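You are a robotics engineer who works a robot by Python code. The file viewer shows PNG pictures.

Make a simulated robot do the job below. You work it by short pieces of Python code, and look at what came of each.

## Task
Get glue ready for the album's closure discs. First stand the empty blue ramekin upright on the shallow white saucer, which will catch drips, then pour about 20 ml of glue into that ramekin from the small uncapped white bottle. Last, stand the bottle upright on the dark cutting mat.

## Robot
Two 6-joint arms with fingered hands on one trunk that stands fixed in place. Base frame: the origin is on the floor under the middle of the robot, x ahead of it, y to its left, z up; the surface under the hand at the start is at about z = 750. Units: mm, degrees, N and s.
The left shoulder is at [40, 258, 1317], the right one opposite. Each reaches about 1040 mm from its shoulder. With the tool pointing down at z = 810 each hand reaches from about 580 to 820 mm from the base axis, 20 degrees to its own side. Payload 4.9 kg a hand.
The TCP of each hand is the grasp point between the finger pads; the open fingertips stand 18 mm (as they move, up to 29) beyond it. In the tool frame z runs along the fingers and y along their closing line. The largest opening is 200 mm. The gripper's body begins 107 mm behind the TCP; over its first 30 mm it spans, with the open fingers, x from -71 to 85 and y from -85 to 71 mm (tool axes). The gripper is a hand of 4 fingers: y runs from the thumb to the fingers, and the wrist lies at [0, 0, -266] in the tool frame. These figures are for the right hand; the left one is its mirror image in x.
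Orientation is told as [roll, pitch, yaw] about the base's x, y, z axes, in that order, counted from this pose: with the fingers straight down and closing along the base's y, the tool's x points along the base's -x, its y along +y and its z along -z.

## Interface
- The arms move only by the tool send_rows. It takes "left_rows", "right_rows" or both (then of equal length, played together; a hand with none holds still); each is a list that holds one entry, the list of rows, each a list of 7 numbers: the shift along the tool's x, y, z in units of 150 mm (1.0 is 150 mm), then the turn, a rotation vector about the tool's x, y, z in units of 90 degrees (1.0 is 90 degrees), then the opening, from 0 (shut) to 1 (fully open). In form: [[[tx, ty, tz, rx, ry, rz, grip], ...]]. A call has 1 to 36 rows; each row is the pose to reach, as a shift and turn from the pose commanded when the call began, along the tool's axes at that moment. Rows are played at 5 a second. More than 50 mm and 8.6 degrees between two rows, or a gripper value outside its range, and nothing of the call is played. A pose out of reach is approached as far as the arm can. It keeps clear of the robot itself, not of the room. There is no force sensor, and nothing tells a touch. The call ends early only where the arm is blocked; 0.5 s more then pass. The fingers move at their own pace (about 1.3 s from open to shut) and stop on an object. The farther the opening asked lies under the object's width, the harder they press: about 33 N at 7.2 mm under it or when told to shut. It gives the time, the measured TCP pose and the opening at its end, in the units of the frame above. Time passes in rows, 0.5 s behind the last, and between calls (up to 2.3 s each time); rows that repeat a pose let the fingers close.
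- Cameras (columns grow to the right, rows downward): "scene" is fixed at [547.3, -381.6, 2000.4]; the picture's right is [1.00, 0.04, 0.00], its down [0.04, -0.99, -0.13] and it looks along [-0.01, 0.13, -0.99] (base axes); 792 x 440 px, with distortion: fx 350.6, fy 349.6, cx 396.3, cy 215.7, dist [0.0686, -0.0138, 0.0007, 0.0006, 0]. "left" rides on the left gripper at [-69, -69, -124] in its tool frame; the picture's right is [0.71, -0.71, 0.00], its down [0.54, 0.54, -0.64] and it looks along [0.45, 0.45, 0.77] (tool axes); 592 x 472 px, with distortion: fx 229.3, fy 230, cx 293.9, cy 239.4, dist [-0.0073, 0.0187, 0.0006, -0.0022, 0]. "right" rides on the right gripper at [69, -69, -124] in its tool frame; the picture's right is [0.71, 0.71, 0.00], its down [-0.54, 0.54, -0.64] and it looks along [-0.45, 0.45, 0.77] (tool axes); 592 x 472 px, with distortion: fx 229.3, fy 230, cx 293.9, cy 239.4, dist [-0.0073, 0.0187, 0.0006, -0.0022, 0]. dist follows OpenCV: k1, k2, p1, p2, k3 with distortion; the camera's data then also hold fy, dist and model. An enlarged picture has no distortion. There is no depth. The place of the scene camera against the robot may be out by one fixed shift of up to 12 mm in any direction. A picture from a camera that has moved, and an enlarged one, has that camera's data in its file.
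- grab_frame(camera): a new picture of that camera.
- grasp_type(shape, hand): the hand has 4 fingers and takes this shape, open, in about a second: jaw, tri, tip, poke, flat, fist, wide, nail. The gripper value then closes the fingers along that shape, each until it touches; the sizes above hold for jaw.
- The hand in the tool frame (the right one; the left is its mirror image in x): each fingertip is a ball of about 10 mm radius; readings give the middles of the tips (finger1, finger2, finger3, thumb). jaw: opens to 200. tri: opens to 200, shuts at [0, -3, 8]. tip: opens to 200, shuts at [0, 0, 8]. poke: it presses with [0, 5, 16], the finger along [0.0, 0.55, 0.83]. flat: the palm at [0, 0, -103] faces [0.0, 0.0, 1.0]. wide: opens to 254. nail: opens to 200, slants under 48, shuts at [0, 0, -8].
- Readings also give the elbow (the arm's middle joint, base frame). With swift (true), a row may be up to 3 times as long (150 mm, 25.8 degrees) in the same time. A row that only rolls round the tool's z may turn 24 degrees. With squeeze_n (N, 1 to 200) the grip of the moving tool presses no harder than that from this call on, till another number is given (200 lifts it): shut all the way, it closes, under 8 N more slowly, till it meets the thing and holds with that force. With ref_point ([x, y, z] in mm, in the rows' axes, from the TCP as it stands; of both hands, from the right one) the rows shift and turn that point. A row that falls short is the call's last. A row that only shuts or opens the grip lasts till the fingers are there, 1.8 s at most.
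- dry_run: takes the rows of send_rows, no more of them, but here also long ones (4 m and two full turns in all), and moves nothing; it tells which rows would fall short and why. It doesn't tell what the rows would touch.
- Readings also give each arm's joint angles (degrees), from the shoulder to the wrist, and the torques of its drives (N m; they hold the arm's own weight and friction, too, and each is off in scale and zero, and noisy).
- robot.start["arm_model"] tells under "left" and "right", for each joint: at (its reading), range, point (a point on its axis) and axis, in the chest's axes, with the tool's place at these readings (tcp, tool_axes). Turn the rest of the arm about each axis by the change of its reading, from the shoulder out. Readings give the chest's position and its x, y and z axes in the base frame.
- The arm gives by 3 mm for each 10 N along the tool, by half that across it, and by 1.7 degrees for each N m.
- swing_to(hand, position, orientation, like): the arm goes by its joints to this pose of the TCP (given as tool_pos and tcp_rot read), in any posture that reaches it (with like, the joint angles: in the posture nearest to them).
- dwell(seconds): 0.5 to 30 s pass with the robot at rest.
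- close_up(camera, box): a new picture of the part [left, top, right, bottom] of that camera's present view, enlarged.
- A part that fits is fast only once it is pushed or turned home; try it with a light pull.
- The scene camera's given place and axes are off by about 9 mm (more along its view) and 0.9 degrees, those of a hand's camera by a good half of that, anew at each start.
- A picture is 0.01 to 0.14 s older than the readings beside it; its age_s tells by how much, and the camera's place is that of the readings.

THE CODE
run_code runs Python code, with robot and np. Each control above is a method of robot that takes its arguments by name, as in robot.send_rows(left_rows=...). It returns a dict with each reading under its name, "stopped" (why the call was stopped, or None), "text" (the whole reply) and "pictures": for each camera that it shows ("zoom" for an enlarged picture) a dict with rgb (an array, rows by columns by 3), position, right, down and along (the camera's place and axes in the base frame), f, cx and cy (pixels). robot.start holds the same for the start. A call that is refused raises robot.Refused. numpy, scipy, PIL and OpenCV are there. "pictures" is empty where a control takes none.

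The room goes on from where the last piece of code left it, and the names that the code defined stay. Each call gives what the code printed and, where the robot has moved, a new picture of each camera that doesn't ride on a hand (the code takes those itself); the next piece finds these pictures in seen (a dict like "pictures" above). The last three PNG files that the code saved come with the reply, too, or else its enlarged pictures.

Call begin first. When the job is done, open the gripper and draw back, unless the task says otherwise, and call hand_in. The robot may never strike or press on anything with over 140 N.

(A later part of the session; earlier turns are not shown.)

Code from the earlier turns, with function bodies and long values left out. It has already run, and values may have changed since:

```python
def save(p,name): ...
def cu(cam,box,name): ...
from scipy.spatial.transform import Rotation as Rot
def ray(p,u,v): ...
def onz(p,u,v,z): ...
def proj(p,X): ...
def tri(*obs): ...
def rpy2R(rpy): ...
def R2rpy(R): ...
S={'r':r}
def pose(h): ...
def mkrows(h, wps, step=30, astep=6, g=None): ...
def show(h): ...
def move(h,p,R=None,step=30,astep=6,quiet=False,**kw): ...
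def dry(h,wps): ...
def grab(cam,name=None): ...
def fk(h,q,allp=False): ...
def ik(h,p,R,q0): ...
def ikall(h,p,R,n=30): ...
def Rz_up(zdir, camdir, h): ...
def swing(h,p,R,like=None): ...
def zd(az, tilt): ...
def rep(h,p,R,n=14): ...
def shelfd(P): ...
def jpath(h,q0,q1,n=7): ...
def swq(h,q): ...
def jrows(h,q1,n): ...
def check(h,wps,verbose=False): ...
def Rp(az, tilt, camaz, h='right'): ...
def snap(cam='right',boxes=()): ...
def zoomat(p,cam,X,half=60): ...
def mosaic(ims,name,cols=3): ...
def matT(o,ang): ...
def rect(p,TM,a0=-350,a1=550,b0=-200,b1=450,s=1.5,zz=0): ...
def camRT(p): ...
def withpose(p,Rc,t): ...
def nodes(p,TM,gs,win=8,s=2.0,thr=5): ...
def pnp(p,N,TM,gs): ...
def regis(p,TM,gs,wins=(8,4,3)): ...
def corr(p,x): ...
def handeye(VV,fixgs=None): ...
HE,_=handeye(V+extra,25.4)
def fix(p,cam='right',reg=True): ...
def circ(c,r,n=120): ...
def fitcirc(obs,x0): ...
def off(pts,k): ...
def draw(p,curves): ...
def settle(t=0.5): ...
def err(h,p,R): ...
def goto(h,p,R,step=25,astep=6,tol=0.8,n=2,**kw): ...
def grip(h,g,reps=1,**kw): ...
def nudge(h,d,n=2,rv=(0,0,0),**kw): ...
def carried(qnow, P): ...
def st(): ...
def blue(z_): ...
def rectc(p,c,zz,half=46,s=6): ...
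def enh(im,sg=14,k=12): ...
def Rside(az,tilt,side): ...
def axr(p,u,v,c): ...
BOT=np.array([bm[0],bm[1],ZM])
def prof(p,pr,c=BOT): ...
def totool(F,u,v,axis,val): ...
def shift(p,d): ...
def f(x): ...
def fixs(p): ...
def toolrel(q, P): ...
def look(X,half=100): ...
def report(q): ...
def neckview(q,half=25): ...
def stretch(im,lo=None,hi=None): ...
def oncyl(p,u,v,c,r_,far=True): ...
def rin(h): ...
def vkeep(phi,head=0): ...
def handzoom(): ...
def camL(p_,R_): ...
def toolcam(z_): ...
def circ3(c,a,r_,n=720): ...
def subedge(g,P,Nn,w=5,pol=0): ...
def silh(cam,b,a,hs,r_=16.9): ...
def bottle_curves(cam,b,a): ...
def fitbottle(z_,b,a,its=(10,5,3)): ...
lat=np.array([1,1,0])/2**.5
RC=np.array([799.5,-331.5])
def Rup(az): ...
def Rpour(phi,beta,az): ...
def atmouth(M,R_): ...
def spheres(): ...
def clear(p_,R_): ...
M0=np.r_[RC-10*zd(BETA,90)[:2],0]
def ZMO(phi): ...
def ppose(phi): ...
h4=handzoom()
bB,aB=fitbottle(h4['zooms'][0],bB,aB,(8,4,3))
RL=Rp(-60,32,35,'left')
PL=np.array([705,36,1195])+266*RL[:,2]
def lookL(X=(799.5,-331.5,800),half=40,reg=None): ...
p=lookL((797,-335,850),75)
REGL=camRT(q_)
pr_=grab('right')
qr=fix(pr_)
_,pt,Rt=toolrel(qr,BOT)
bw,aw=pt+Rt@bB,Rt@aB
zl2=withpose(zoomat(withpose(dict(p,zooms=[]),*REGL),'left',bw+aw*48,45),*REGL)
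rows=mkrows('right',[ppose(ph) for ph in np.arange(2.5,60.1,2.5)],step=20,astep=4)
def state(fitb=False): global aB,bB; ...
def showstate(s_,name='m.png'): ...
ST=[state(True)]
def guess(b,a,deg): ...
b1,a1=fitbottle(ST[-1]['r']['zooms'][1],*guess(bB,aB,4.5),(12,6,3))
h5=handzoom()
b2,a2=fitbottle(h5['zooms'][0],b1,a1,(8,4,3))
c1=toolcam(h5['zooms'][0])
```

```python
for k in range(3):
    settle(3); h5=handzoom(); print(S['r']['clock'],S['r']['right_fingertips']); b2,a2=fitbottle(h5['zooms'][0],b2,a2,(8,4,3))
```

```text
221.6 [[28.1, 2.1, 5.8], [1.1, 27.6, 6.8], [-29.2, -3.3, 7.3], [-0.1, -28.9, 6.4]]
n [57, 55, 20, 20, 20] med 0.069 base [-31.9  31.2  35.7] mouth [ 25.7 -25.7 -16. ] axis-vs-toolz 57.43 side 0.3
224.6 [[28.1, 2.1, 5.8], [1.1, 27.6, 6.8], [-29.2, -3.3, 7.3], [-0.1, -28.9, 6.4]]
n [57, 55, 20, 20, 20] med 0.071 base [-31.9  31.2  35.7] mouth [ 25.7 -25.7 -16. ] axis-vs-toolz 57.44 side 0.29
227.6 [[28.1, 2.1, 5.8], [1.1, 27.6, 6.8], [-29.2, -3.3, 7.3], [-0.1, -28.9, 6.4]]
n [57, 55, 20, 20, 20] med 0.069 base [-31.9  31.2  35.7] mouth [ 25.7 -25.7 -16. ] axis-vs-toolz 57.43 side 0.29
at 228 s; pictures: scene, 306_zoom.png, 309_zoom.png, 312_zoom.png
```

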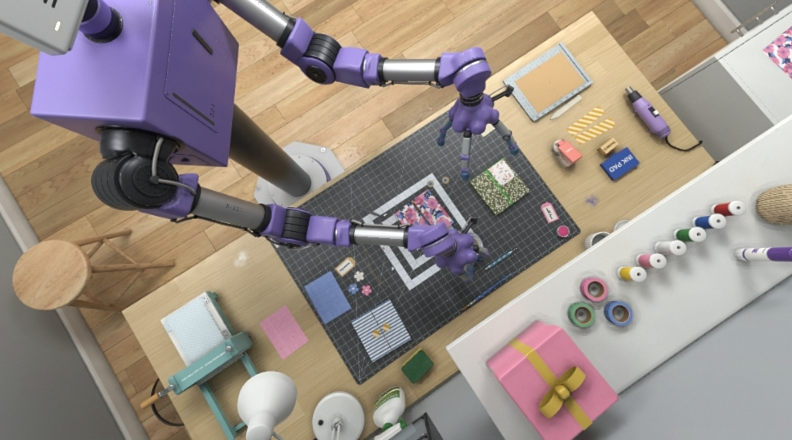

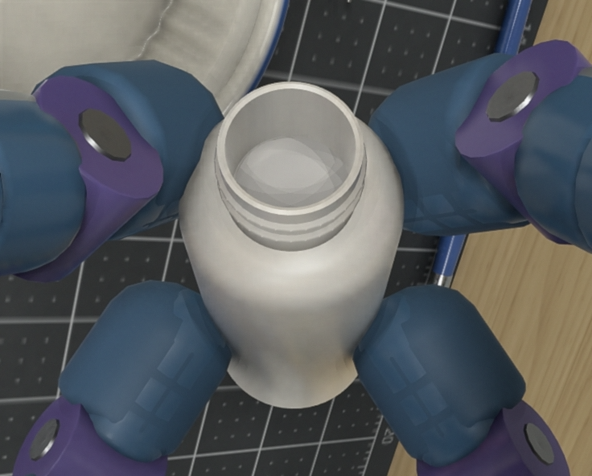

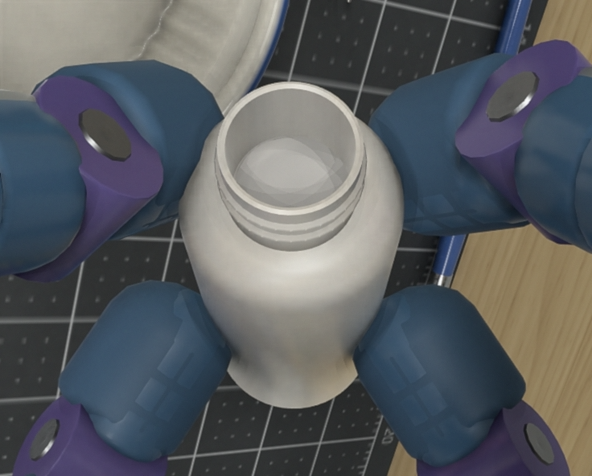

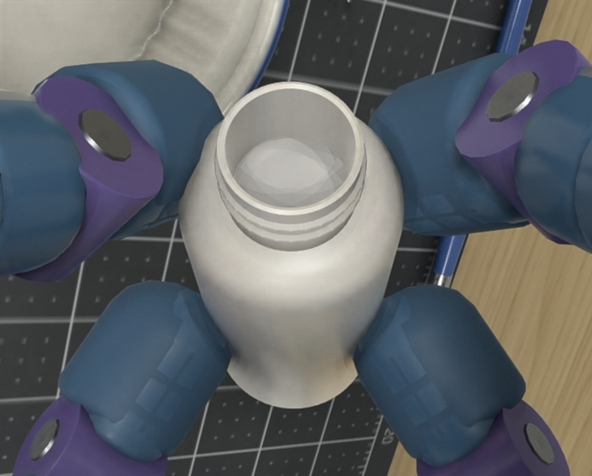

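```python
bB,aB=b2,a2; SP=spheres()
def state():
    global bB,aB,SP
    pr_=grab('right'); pr_['zooms']=[]
    zoomat(corr(pr_,HE),'right',np.r_[RC,790],70)
    pr_['zooms'].append(robot.close_up(camera='right',box=[222,170,362,282])['pictures']['zoom'])
    qr=fix(pr_); _,pt,Rt=toolrel(qr,BOT)
    if FIT: bB,aB=fitbottle(pr_['zooms'][1],bB,aB,(10,5,3)); SP=spheres()
    bw,aw=pt+Rt@bB,Rt@aB
    pl=lookL((799.5,-331.5,830),55,REGL); zoomat(pl,'left',np.r_[RC,803],28); pl['zooms']=[withpose(z_,*REGL) for z_ in pl['zooms']]
    ph=np.degrees(np.arccos(aw[2]))
    print('t',S['r']['clock'],'tilt %.2f'%ph,'az %.1f'%np.degrees(np.arctan2(aw[1],aw[0])),'mouth',bw+96*aw,'clear',clear(pt,Rt),S['r']['right_fingertips'])
    return dict(r=qr,l=pl,b=bw,a=aw,t=S['r']['clock'],pt=pt,Rt=Rt,phi=ph)
FIT=True
def tiltto(s_,phi,rate=1.0,M=None,hold=0):
    a=s_['a']; ax=np.cross([0,0,1.],a); ax/=np.linalg.norm(ax); Mc=s_['b']+96*a
    Mt=M0+[0,0,ZMO(phi)] if M is None else np.array(M,float); d=phi-s_['phi']; n=int(max(1,np.ceil(abs(d)/rate),np.ceil(np.linalg.norm(Mt-Mc)/6))); rows=[]
    for i in range(1,n+1):
        Ri=Rot.from_rotvec(ax*np.radians(d*i/n)).as_matrix(); pi=Mc+(Mt-Mc)*i/n+Ri@(s_['pt']-Mc); Rt=s_['Rt']
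        rows.append([*map(float,Rt.T@(pi-s_['pt'])/150),*map(float,Rt.T@ax*(d*i/n)/90),0.0])
    rows+= [rows[-1]]*hold
    S['r']=robot.send_rows(right_rows=[rows]); show('right')
ST.append(state())
tiltto(ST[-1],67,1.0); settle(1.0)
ST.append(state()); showstate(ST[-1]); REF=ST[-1]
```

```text
reg 75 74 0.15 [0.1 0.3 0.4]
n [57, 55, 20, 20, 20] med 0.071 base [-31.9  31.2  35.7] mouth [ 25.7 -25.7 -16. ] axis-vs-toolz 57.44 side 0.3
t 227.6 tilt 54.74 az 77.9 mouth [ 796.8 -342.4  882.7] clear (np.float64(16.7), np.float64(61.1)) [[28.1, 2.1, 5.8], [1.1, 27.6, 6.8], [-29.2, -3.3, 7.3], [-0.1, -28.9, 6.4]]
right t 230.7 pos [783.7, -378.0, 863.0] rot [29.0, 21.5, -160.2] w 43.1 q [32.3, 2.9, 0.0, 71.1, 7.8, -88.6, 101.3] elb [268.1, -278.6, 1017.6] stopped None
reg 49 47 0.17 [ 0.4 -0.8  1.2]
n [56, 55, 20, 5, 20] med 0.062 base [-31.1  31.1  35.4] mouth [ 25.9 -25.9 -16.8] axis-vs-toolz 57.06 side 0.0
t 231.7 tilt 67.14 az 78.1 mouth [ 796.7 -340.   873.5] clear (np.float64(14.1), np.float64(68.1)) [[28.1, 2.1, 5.8], [1.1, 27.6, 6.8], [-29.2, -3.3, 7.3], [-0.1, -28.9, 6.4]]
at 233 s; pictures: scene, m.png
```

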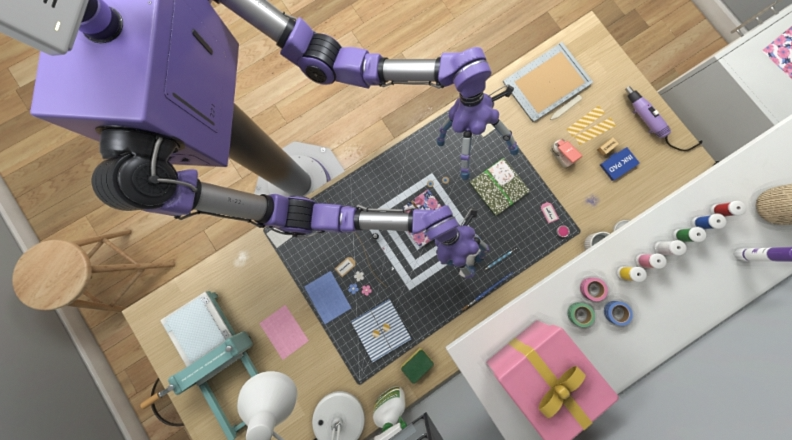

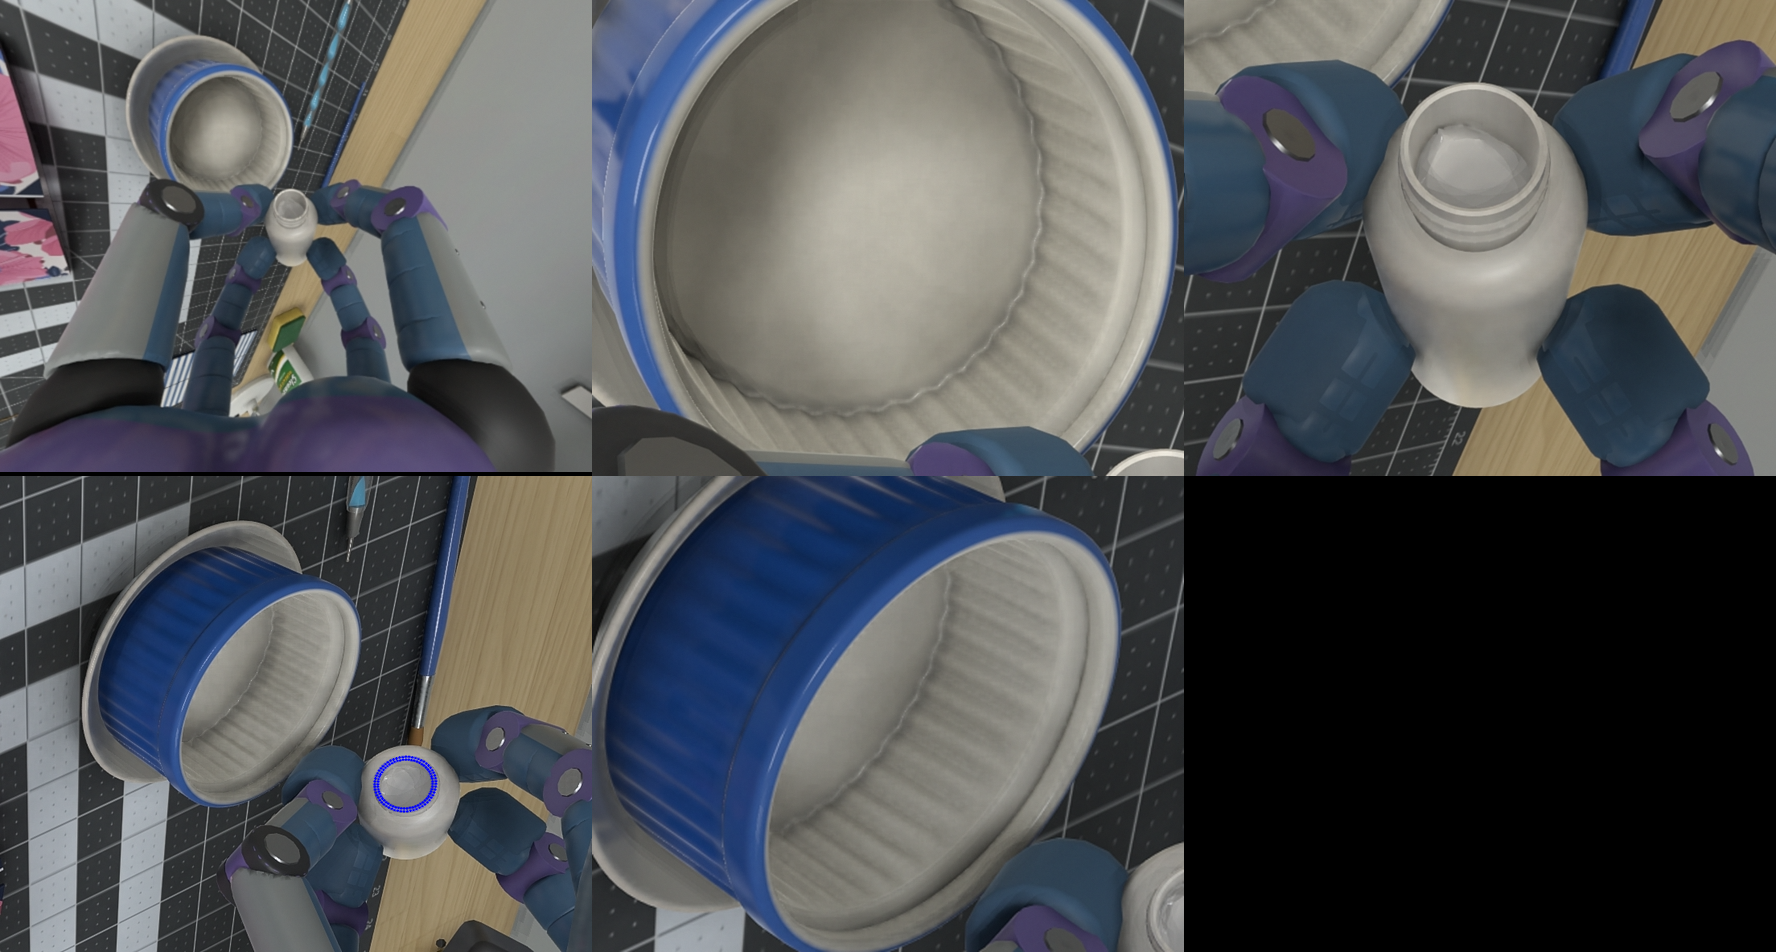

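```python
tiltto(ST[-1],73,1.0); settle(1.0)
ST.append(state()); showstate(ST[-1])
```

```text
right t 234.9 pos [785.5, -380.9, 863.7] rot [34.5, 18.3, -158.2] w 43.1 q [32.8, 0.8, 0.0, 69.2, -0.1, -87.7, 100.4] elb [270.9, -263.5, 1019.6] stopped None
reg 44 43 0.13 [ 0.9 -0.6  1. ]
n [56, 55, 19, 5, 20] med 0.041 base [-31.   31.   35.4] mouth [ 25.8 -25.9 -16.9] axis-vs-toolz 56.95 side -0.05
t 235.9 tilt 73.03 az 78.4 mouth [ 797.3 -341.4  870.7] clear (np.float64(12.9), np.float64(73.9)) [[28.1, 2.1, 5.8], [1.1, 27.6, 6.8], [-29.2, -3.3, 7.3], [-0.1, -28.9, 6.4]]
at 238 s; pictures: scene, m.png
```

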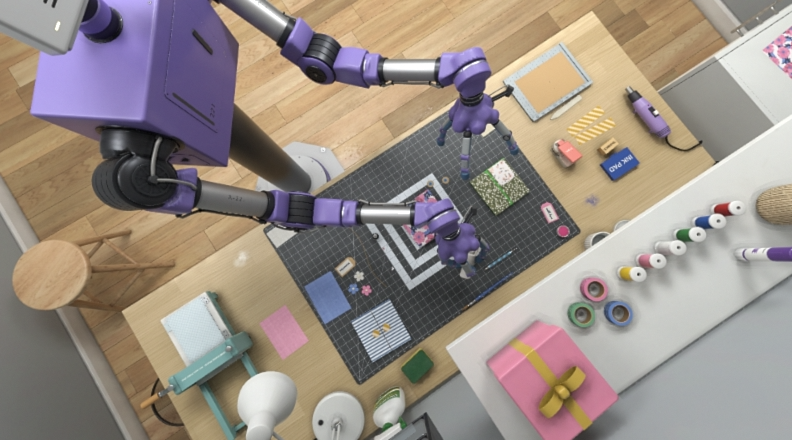

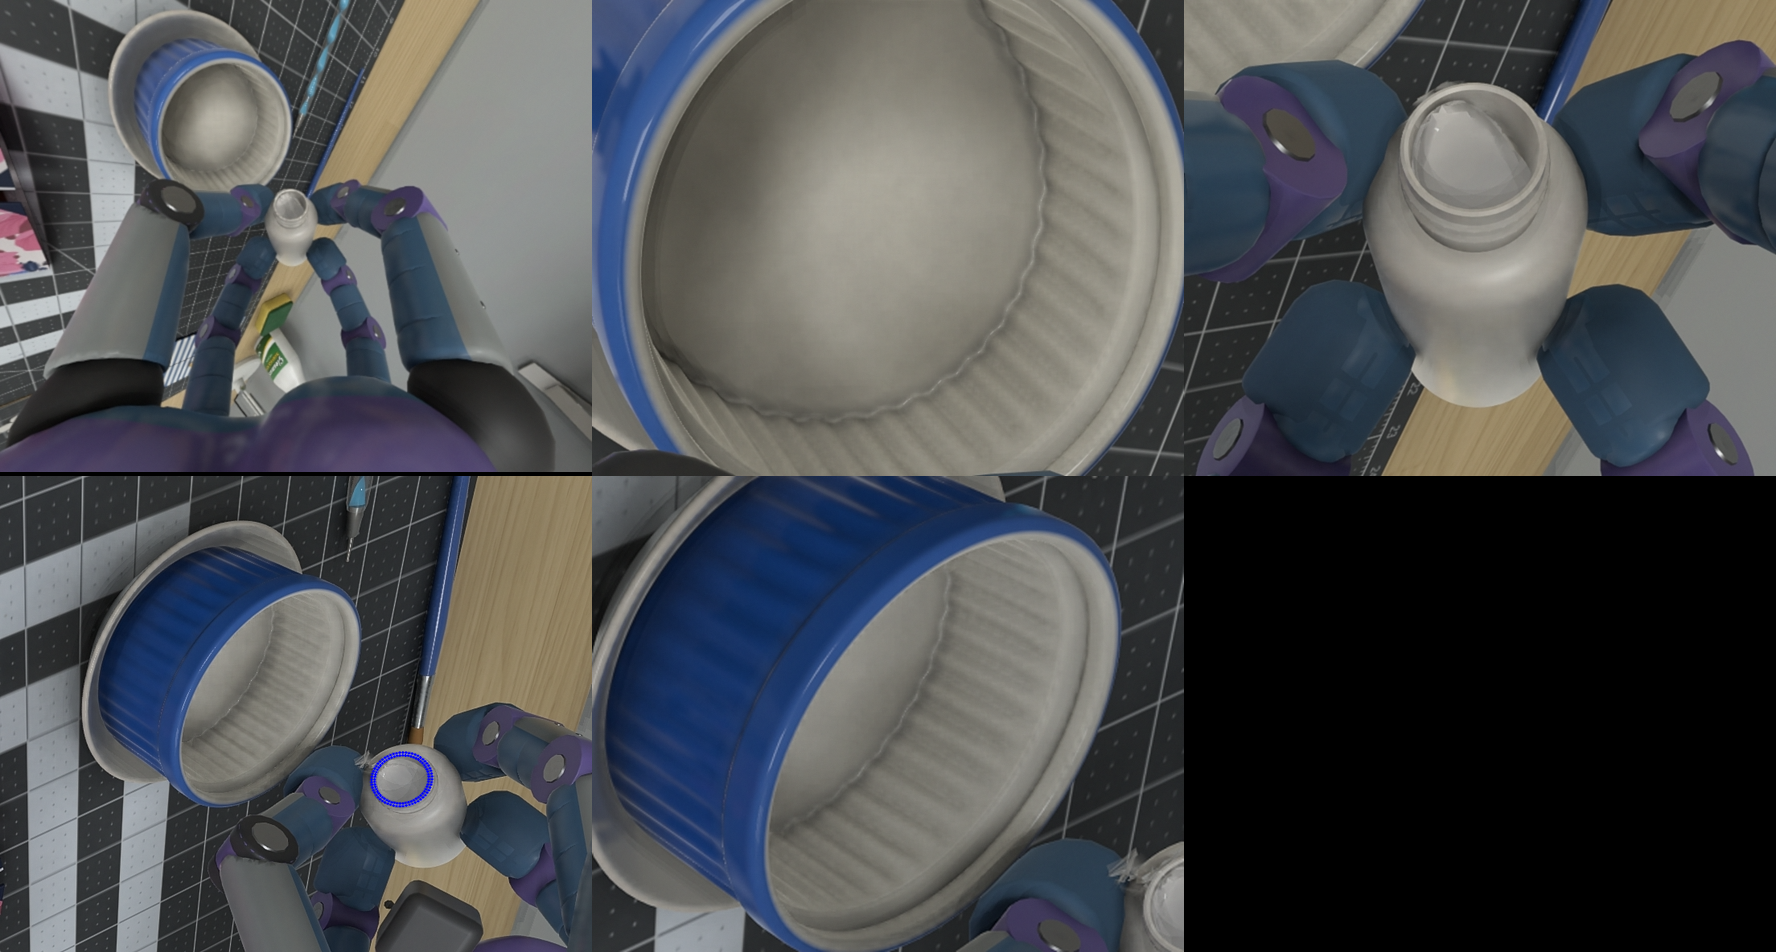

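```python
s_=ST[-1]; Mc=s_['b']+96*s_['a']
pl=lookL(Mc-[0,0,15],22,REGL); zoomat(pl,'left',np.r_[RC,803],28)
pr_=grab('right'); pr_['zooms']=[]; zoomat(corr(pr_,HE),'right',Mc-[0,0,12],40); zoomat(corr(pr_,HE),'right',np.r_[RC,790],80)
mosaic(pl['zooms']+pr_['zooms'],'m.png',2)
```

```text
at 238 s; pictures: m.png
```

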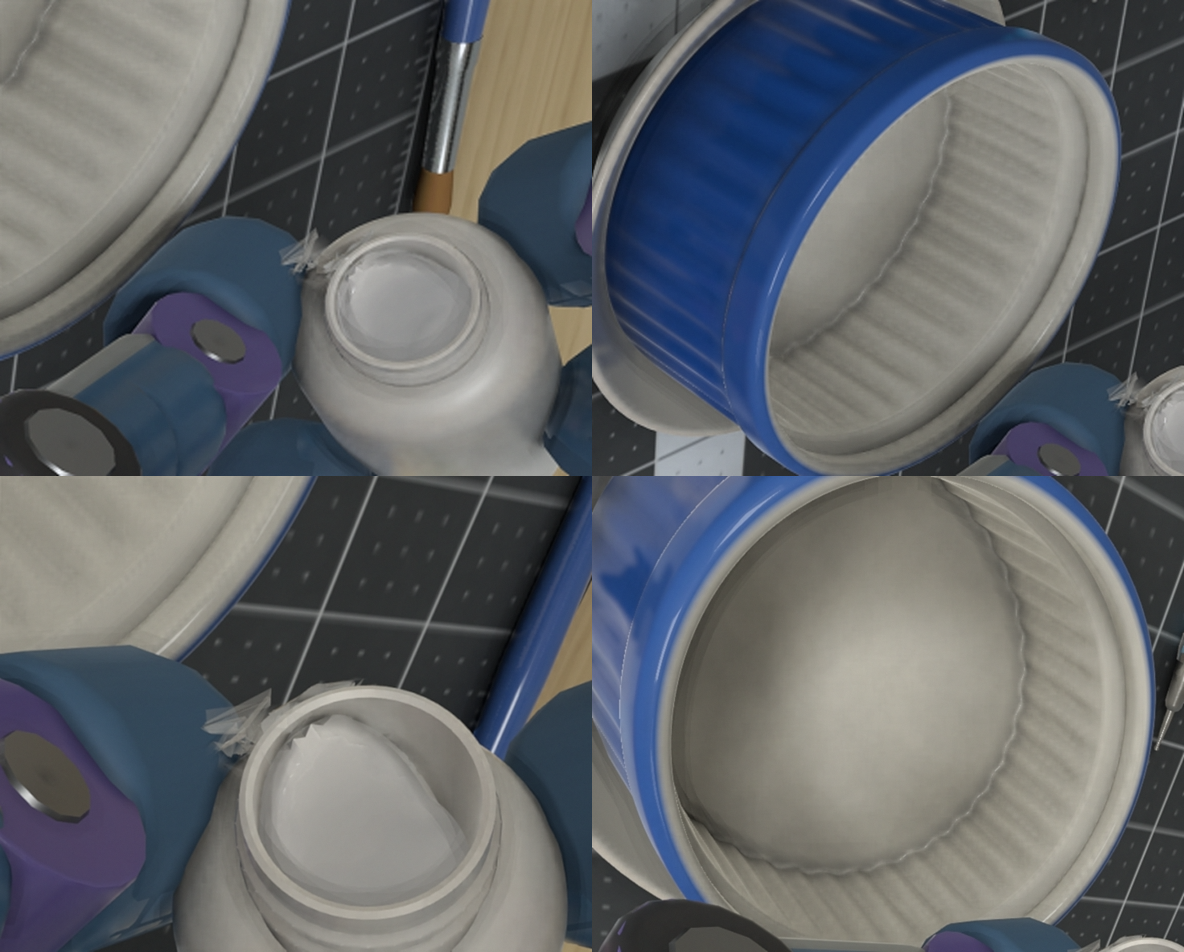

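```python
tiltto(ST[-1],76.5,1.0); settle(0.8)
ST.append(state()); showstate(ST[-1])
```

```text
right t 238.9 pos [784.7, -377.9, 863.8] rot [37.3, 16.3, -157.4] w 43.1 q [33.2, -0.5, 0.0, 67.8, -4.5, -87.4, 100.2] elb [270.9, -258.2, 1019.4] stopped None
reg 45 43 0.1 [ 0.6 -0.8 -0.3]
n [57, 55, 20, 6, 20] med 0.056 base [-31.2  31.   35.5] mouth [ 25.8 -25.9 -16.8] axis-vs-toolz 56.94 side 0.03
t 239.7 tilt 76.28 az 78.3 mouth [ 797.1 -340.5  867.6] clear (np.float64(11.0), np.float64(75.0)) [[28.1, 2.1, 5.8], [1.1, 27.6, 6.8], [-29.2, -3.3, 7.3], [-0.1, -28.9, 6.4]]
at 242 s; pictures: scene, m.png
```

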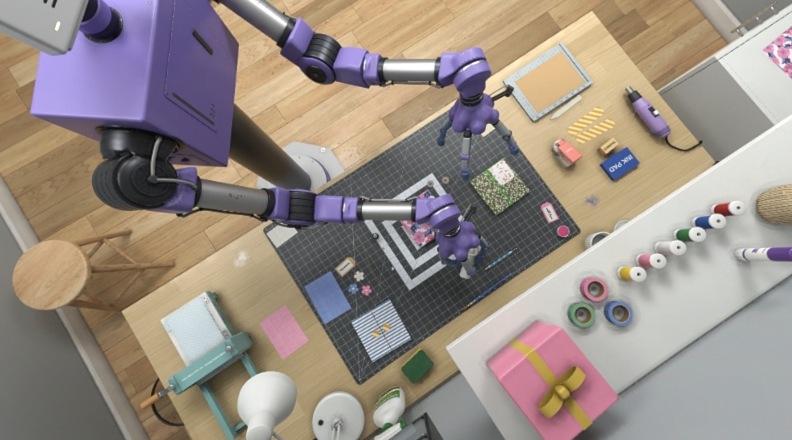

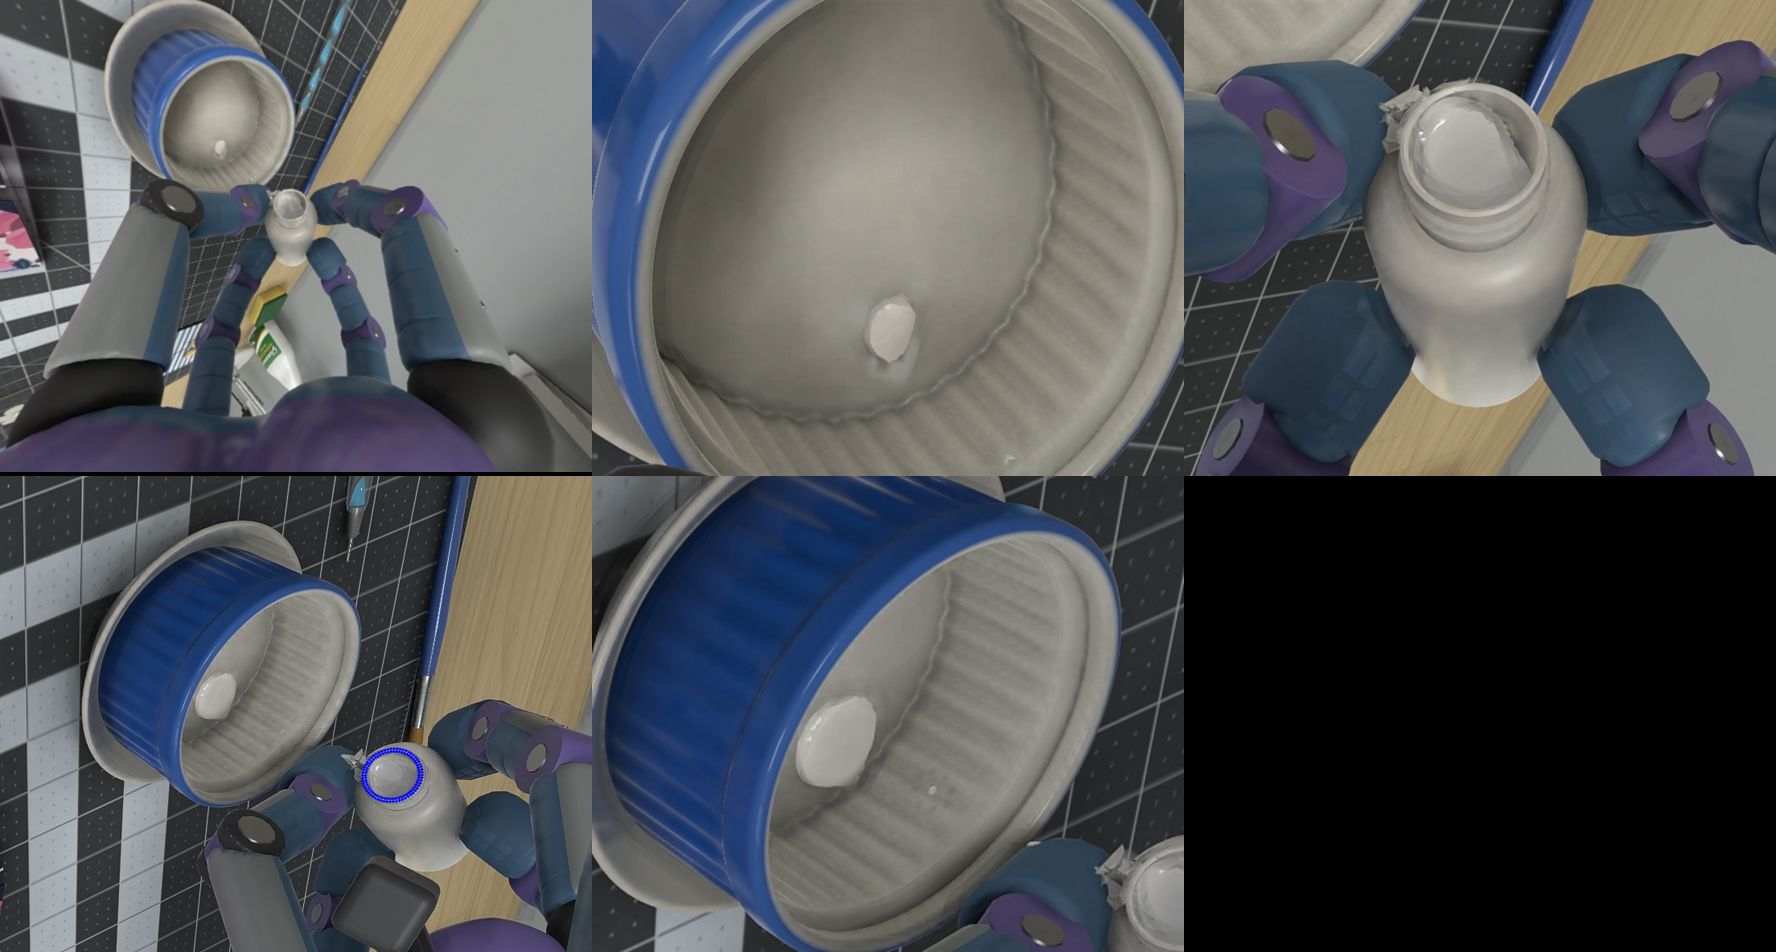

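```python
ST.append(state()); showstate(ST[-1])
s_=ST[-2]; print(tri((s_['r']['zooms'][0],890-592,329),(s_['l']['zooms'][1],836-592,742-476)), 'drop',tri((s_['r']['zooms'][0],1009-592,459),(s_['l']['zooms'][1],933-592,790-476)))
```

```text
reg 45 44 0.1 [ 0.6 -0.7 -0.2]
n [56, 55, 20, 6, 20] med 0.064 base [-31.2  31.   35.5] mouth [ 25.8 -25.9 -16.8] axis-vs-toolz 56.94 side 0.03
t 239.7 tilt 76.27 az 78.3 mouth [ 797.1 -340.6  867.6] clear (np.float64(11.1), np.float64(75.0)) [[28.1, 2.1, 5.8], [1.1, 27.6, 6.8], [-29.2, -3.3, 7.3], [-0.1, -28.9, 6.4]]
(array([ 790.5, -348.5,  782.9]), [1.1, 1.1]) drop (array([ 790.1, -387.5,  783.3]), [3.0, 3.0])
at 247 s; pictures: m.png
```

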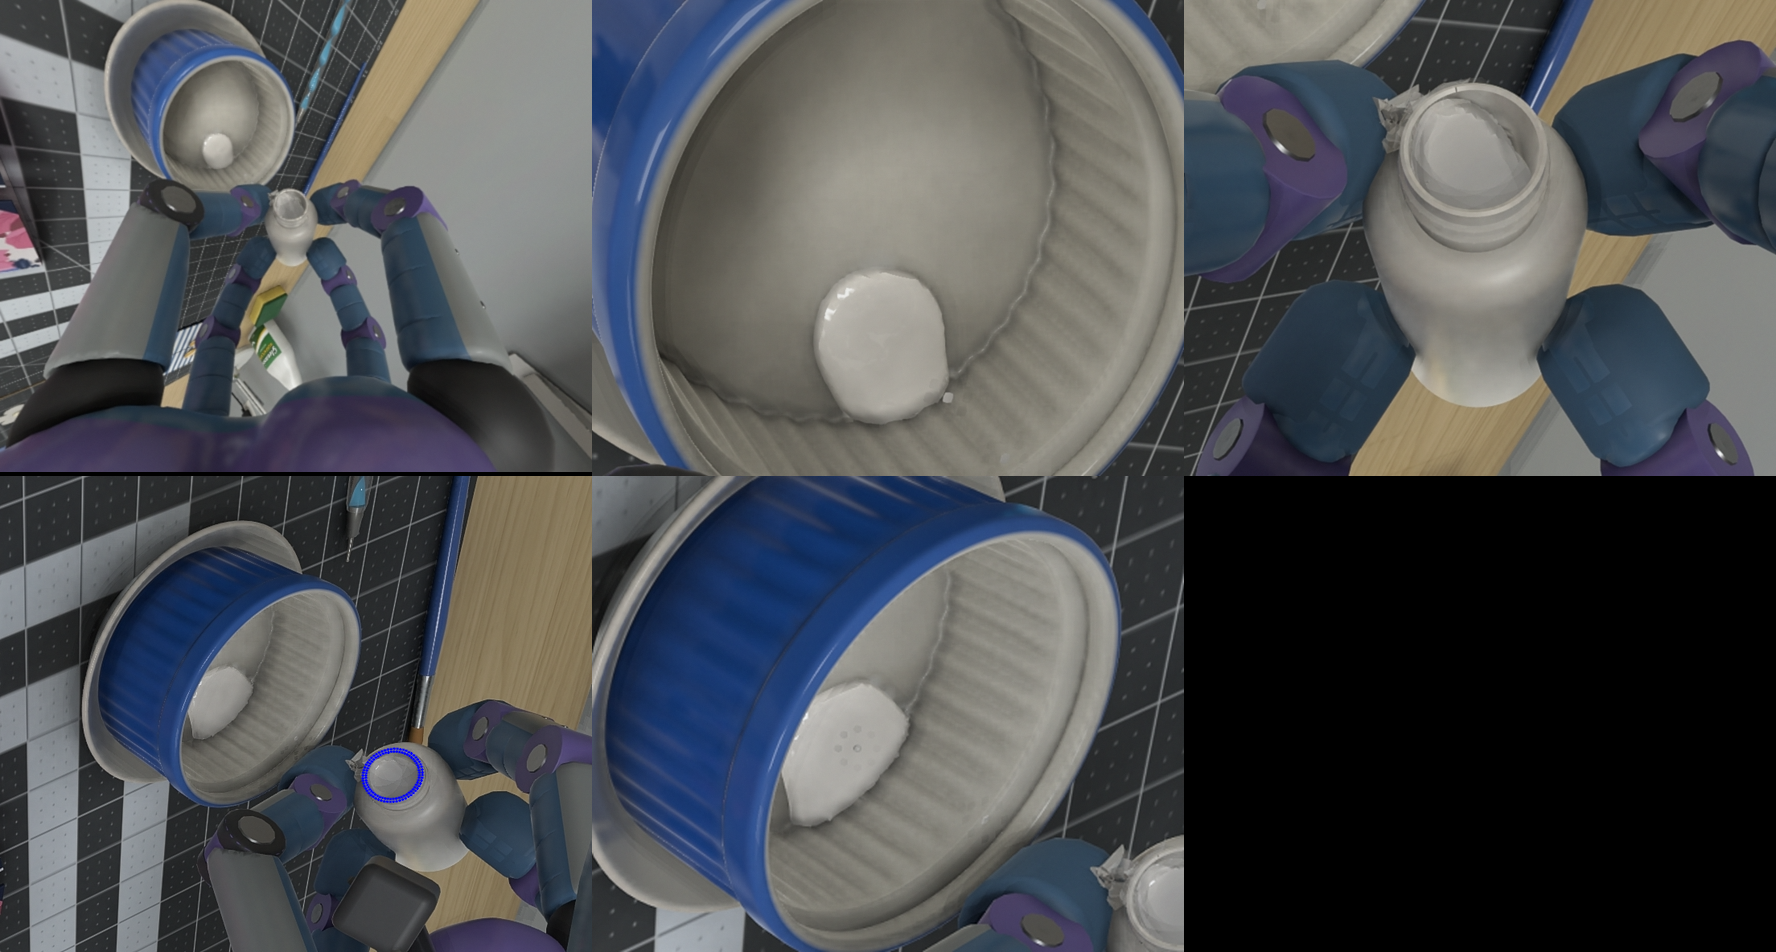

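```python
M0=np.r_[RC+[3,3],0]
tiltto(ST[-1],80,1.0,M=M0+[0,0,866]); settle(3)
ST.append(state()); showstate(ST[-1])
```

```text
right t 250.3 pos [791.8, -368.2, 863.5] rot [40.6, 14.5, -156.6] w 43.1 q [34.4, -2.8, 0.0, 64.7, -11.1, -86.2, 100.8] elb [278.6, -240.7, 1030.0] stopped None
reg 45 45 0.14 [ 0.8 -0.5  0.2]
n [53, 55, 18, 7, 20] med 0.06 base [-30.9  31.1  35.6] mouth [ 25.8 -25.9 -17. ] axis-vs-toolz 56.82 side -0.14
t 253.3 tilt 79.95 az 78.5 mouth [ 802.1 -329.8  865.7] clear (np.float64(10.4), np.float64(74.3)) [[28.1, 2.1, 5.8], [1.1, 27.6, 6.8], [-29.2, -3.3, 7.3], [-0.1, -28.9, 6.4]]
at 256 s; pictures: scene, m.png
```

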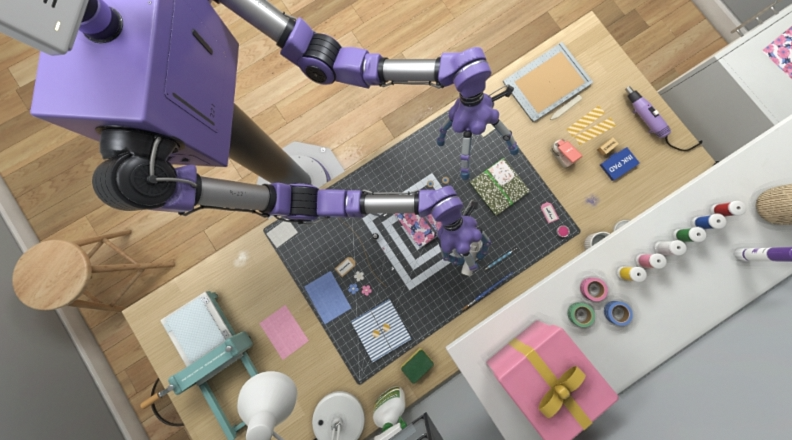

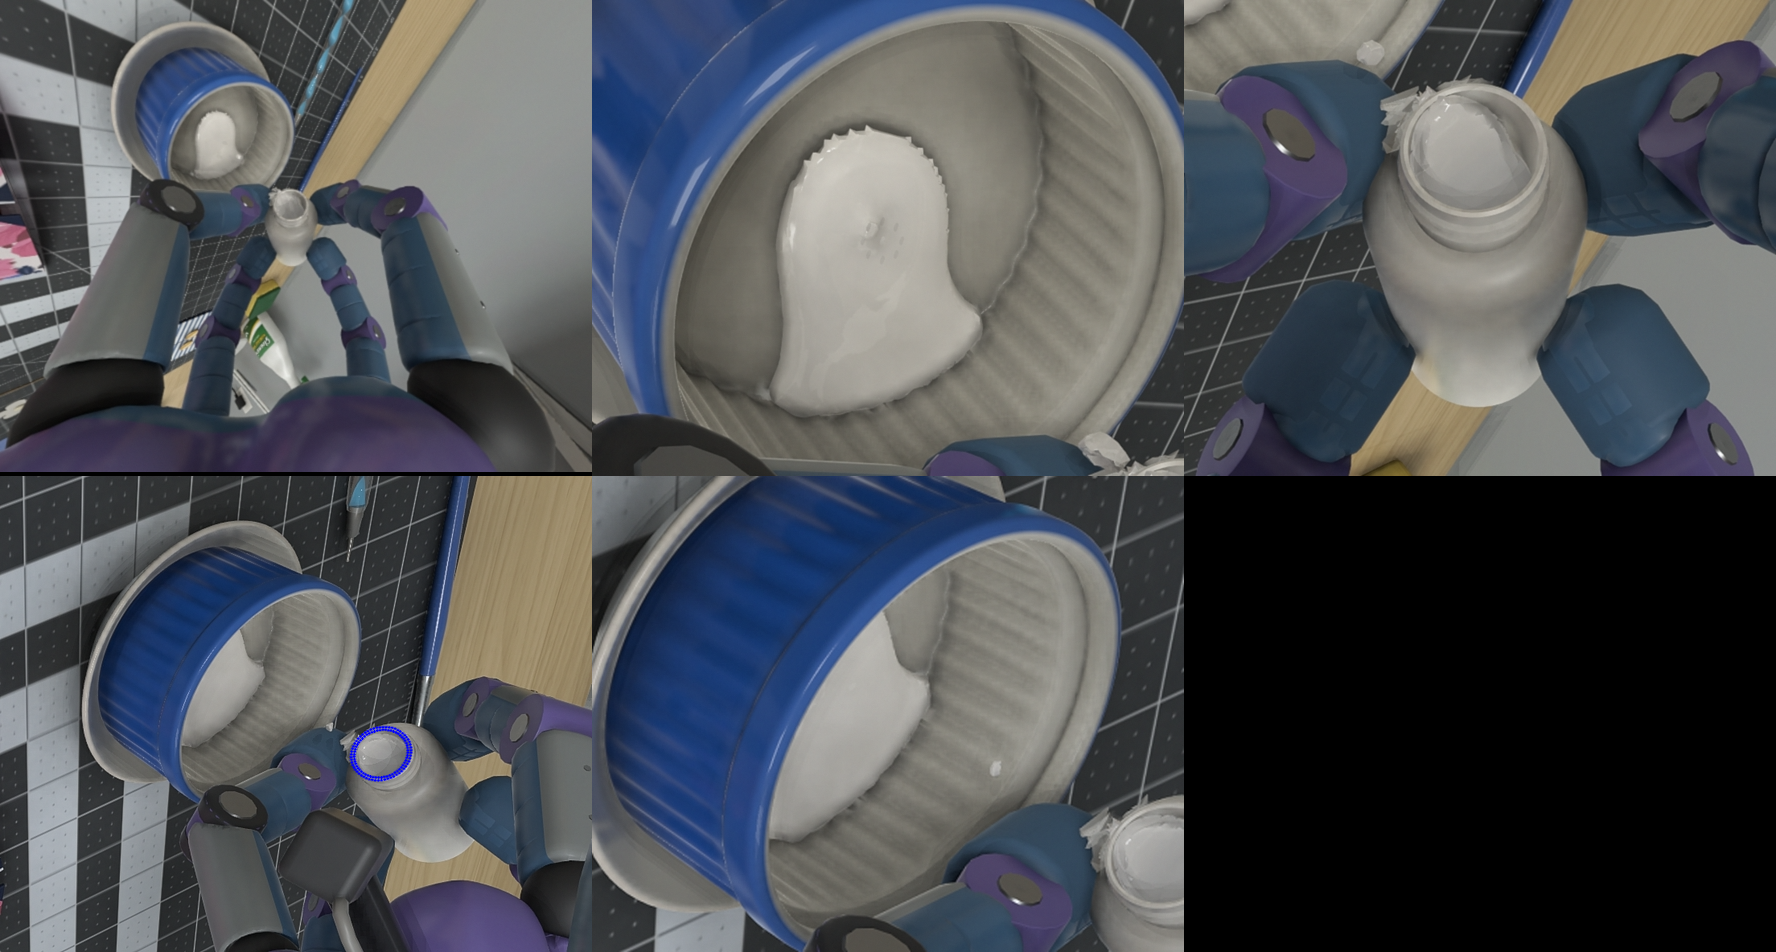

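```python
settle(12)
ST.append(state()); showstate(ST[-1])
```

```text
reg 46 45 0.14 [ 0.8 -0.6  0.2]
n [52, 55, 18, 7, 20] med 0.042 base [-30.9  31.1  35.6] mouth [ 25.7 -25.9 -16.9] axis-vs-toolz 56.81 side -0.12
t 270.0 tilt 79.93 az 78.5 mouth [ 802.1 -329.9  865.8] clear (np.float64(10.4), np.float64(74.4)) [[28.1, 2.1, 5.8], [1.1, 27.6, 6.8], [-29.2, -3.3, 7.3], [-0.1, -28.9, 6.4]]
at 272 s; pictures: scene, m.png
```

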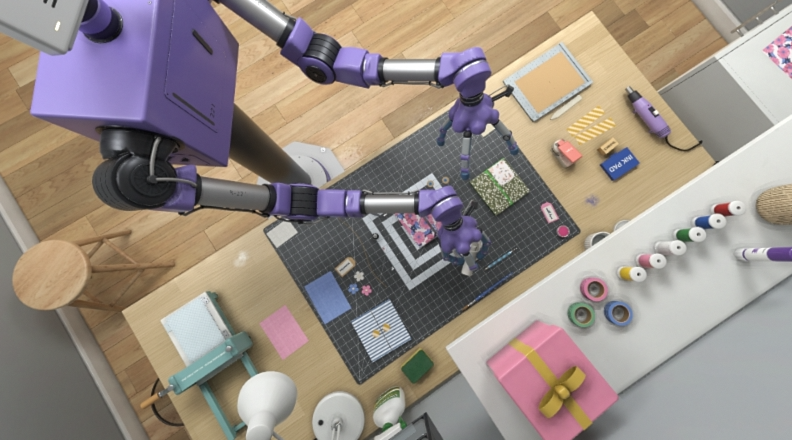

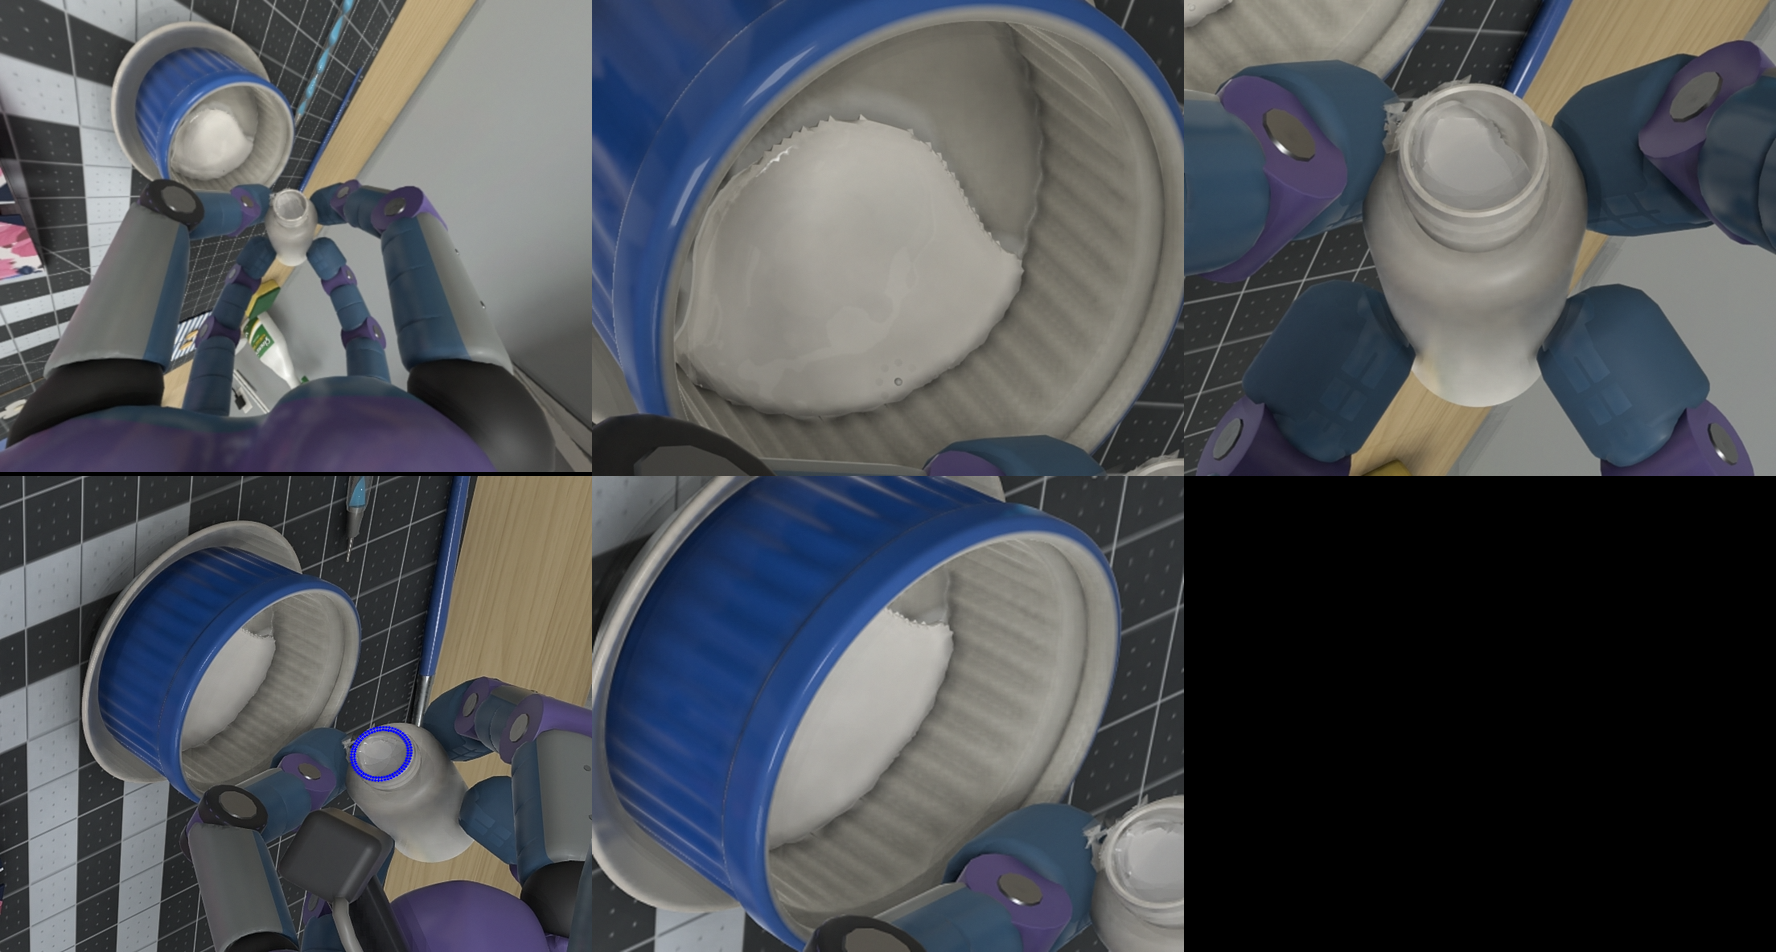

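```python
tiltto(ST[-1],83,1.0,M=M0+[0,0,866]); settle(4)
ST.append(state()); showstate(ST[-1],'m1.png')
settle(10)
ST.append(state()); showstate(ST[-1],'m2.png')
```

```text
right t 276.0 pos [789.6, -366.5, 864.6] rot [43.3, 12.5, -155.9] w 43.1 q [34.9, -3.9, 0.0, 63.1, -15.4, -85.9, 101.0] elb [281.3, -232.2, 1030.7] stopped None
reg 44 43 0.16 [ 0.9 -0.7  0.3]
n [48, 55, 20, 7, 19] med 0.057 base [-31.3  30.8  35.6] mouth [ 25.7 -25.9 -16.9] axis-vs-toolz 56.85 side 0.11
t 280.0 tilt 83.14 az 78.3 mouth [ 802.8 -328.5  864.5] clear (np.float64(10.1), np.float64(74.1)) [[28.1, 2.1, 5.8], [1.1, 27.6, 6.8], [-29.2, -3.3, 7.3], [-0.1, -28.9, 6.4]]
reg 44 44 0.15 [ 0.8 -0.7  0.4]
n [48, 54, 20, 7, 19] med 0.064 base [-31.3  30.9  35.6] mouth [ 25.7 -25.8 -16.8] axis-vs-toolz 56.86 side 0.13
t 293.5 tilt 83.12 az 78.3 mouth [ 802.7 -328.7  864.5] clear (np.float64(10.2), np.float64(74.1)) [[28.1, 2.1, 5.8], [1.1, 27.6, 6.8], [-29.2, -3.3, 7.3], [-0.1, -28.9, 6.4]]
at 296 s; pictures: scene, m1.png, m2.png
```

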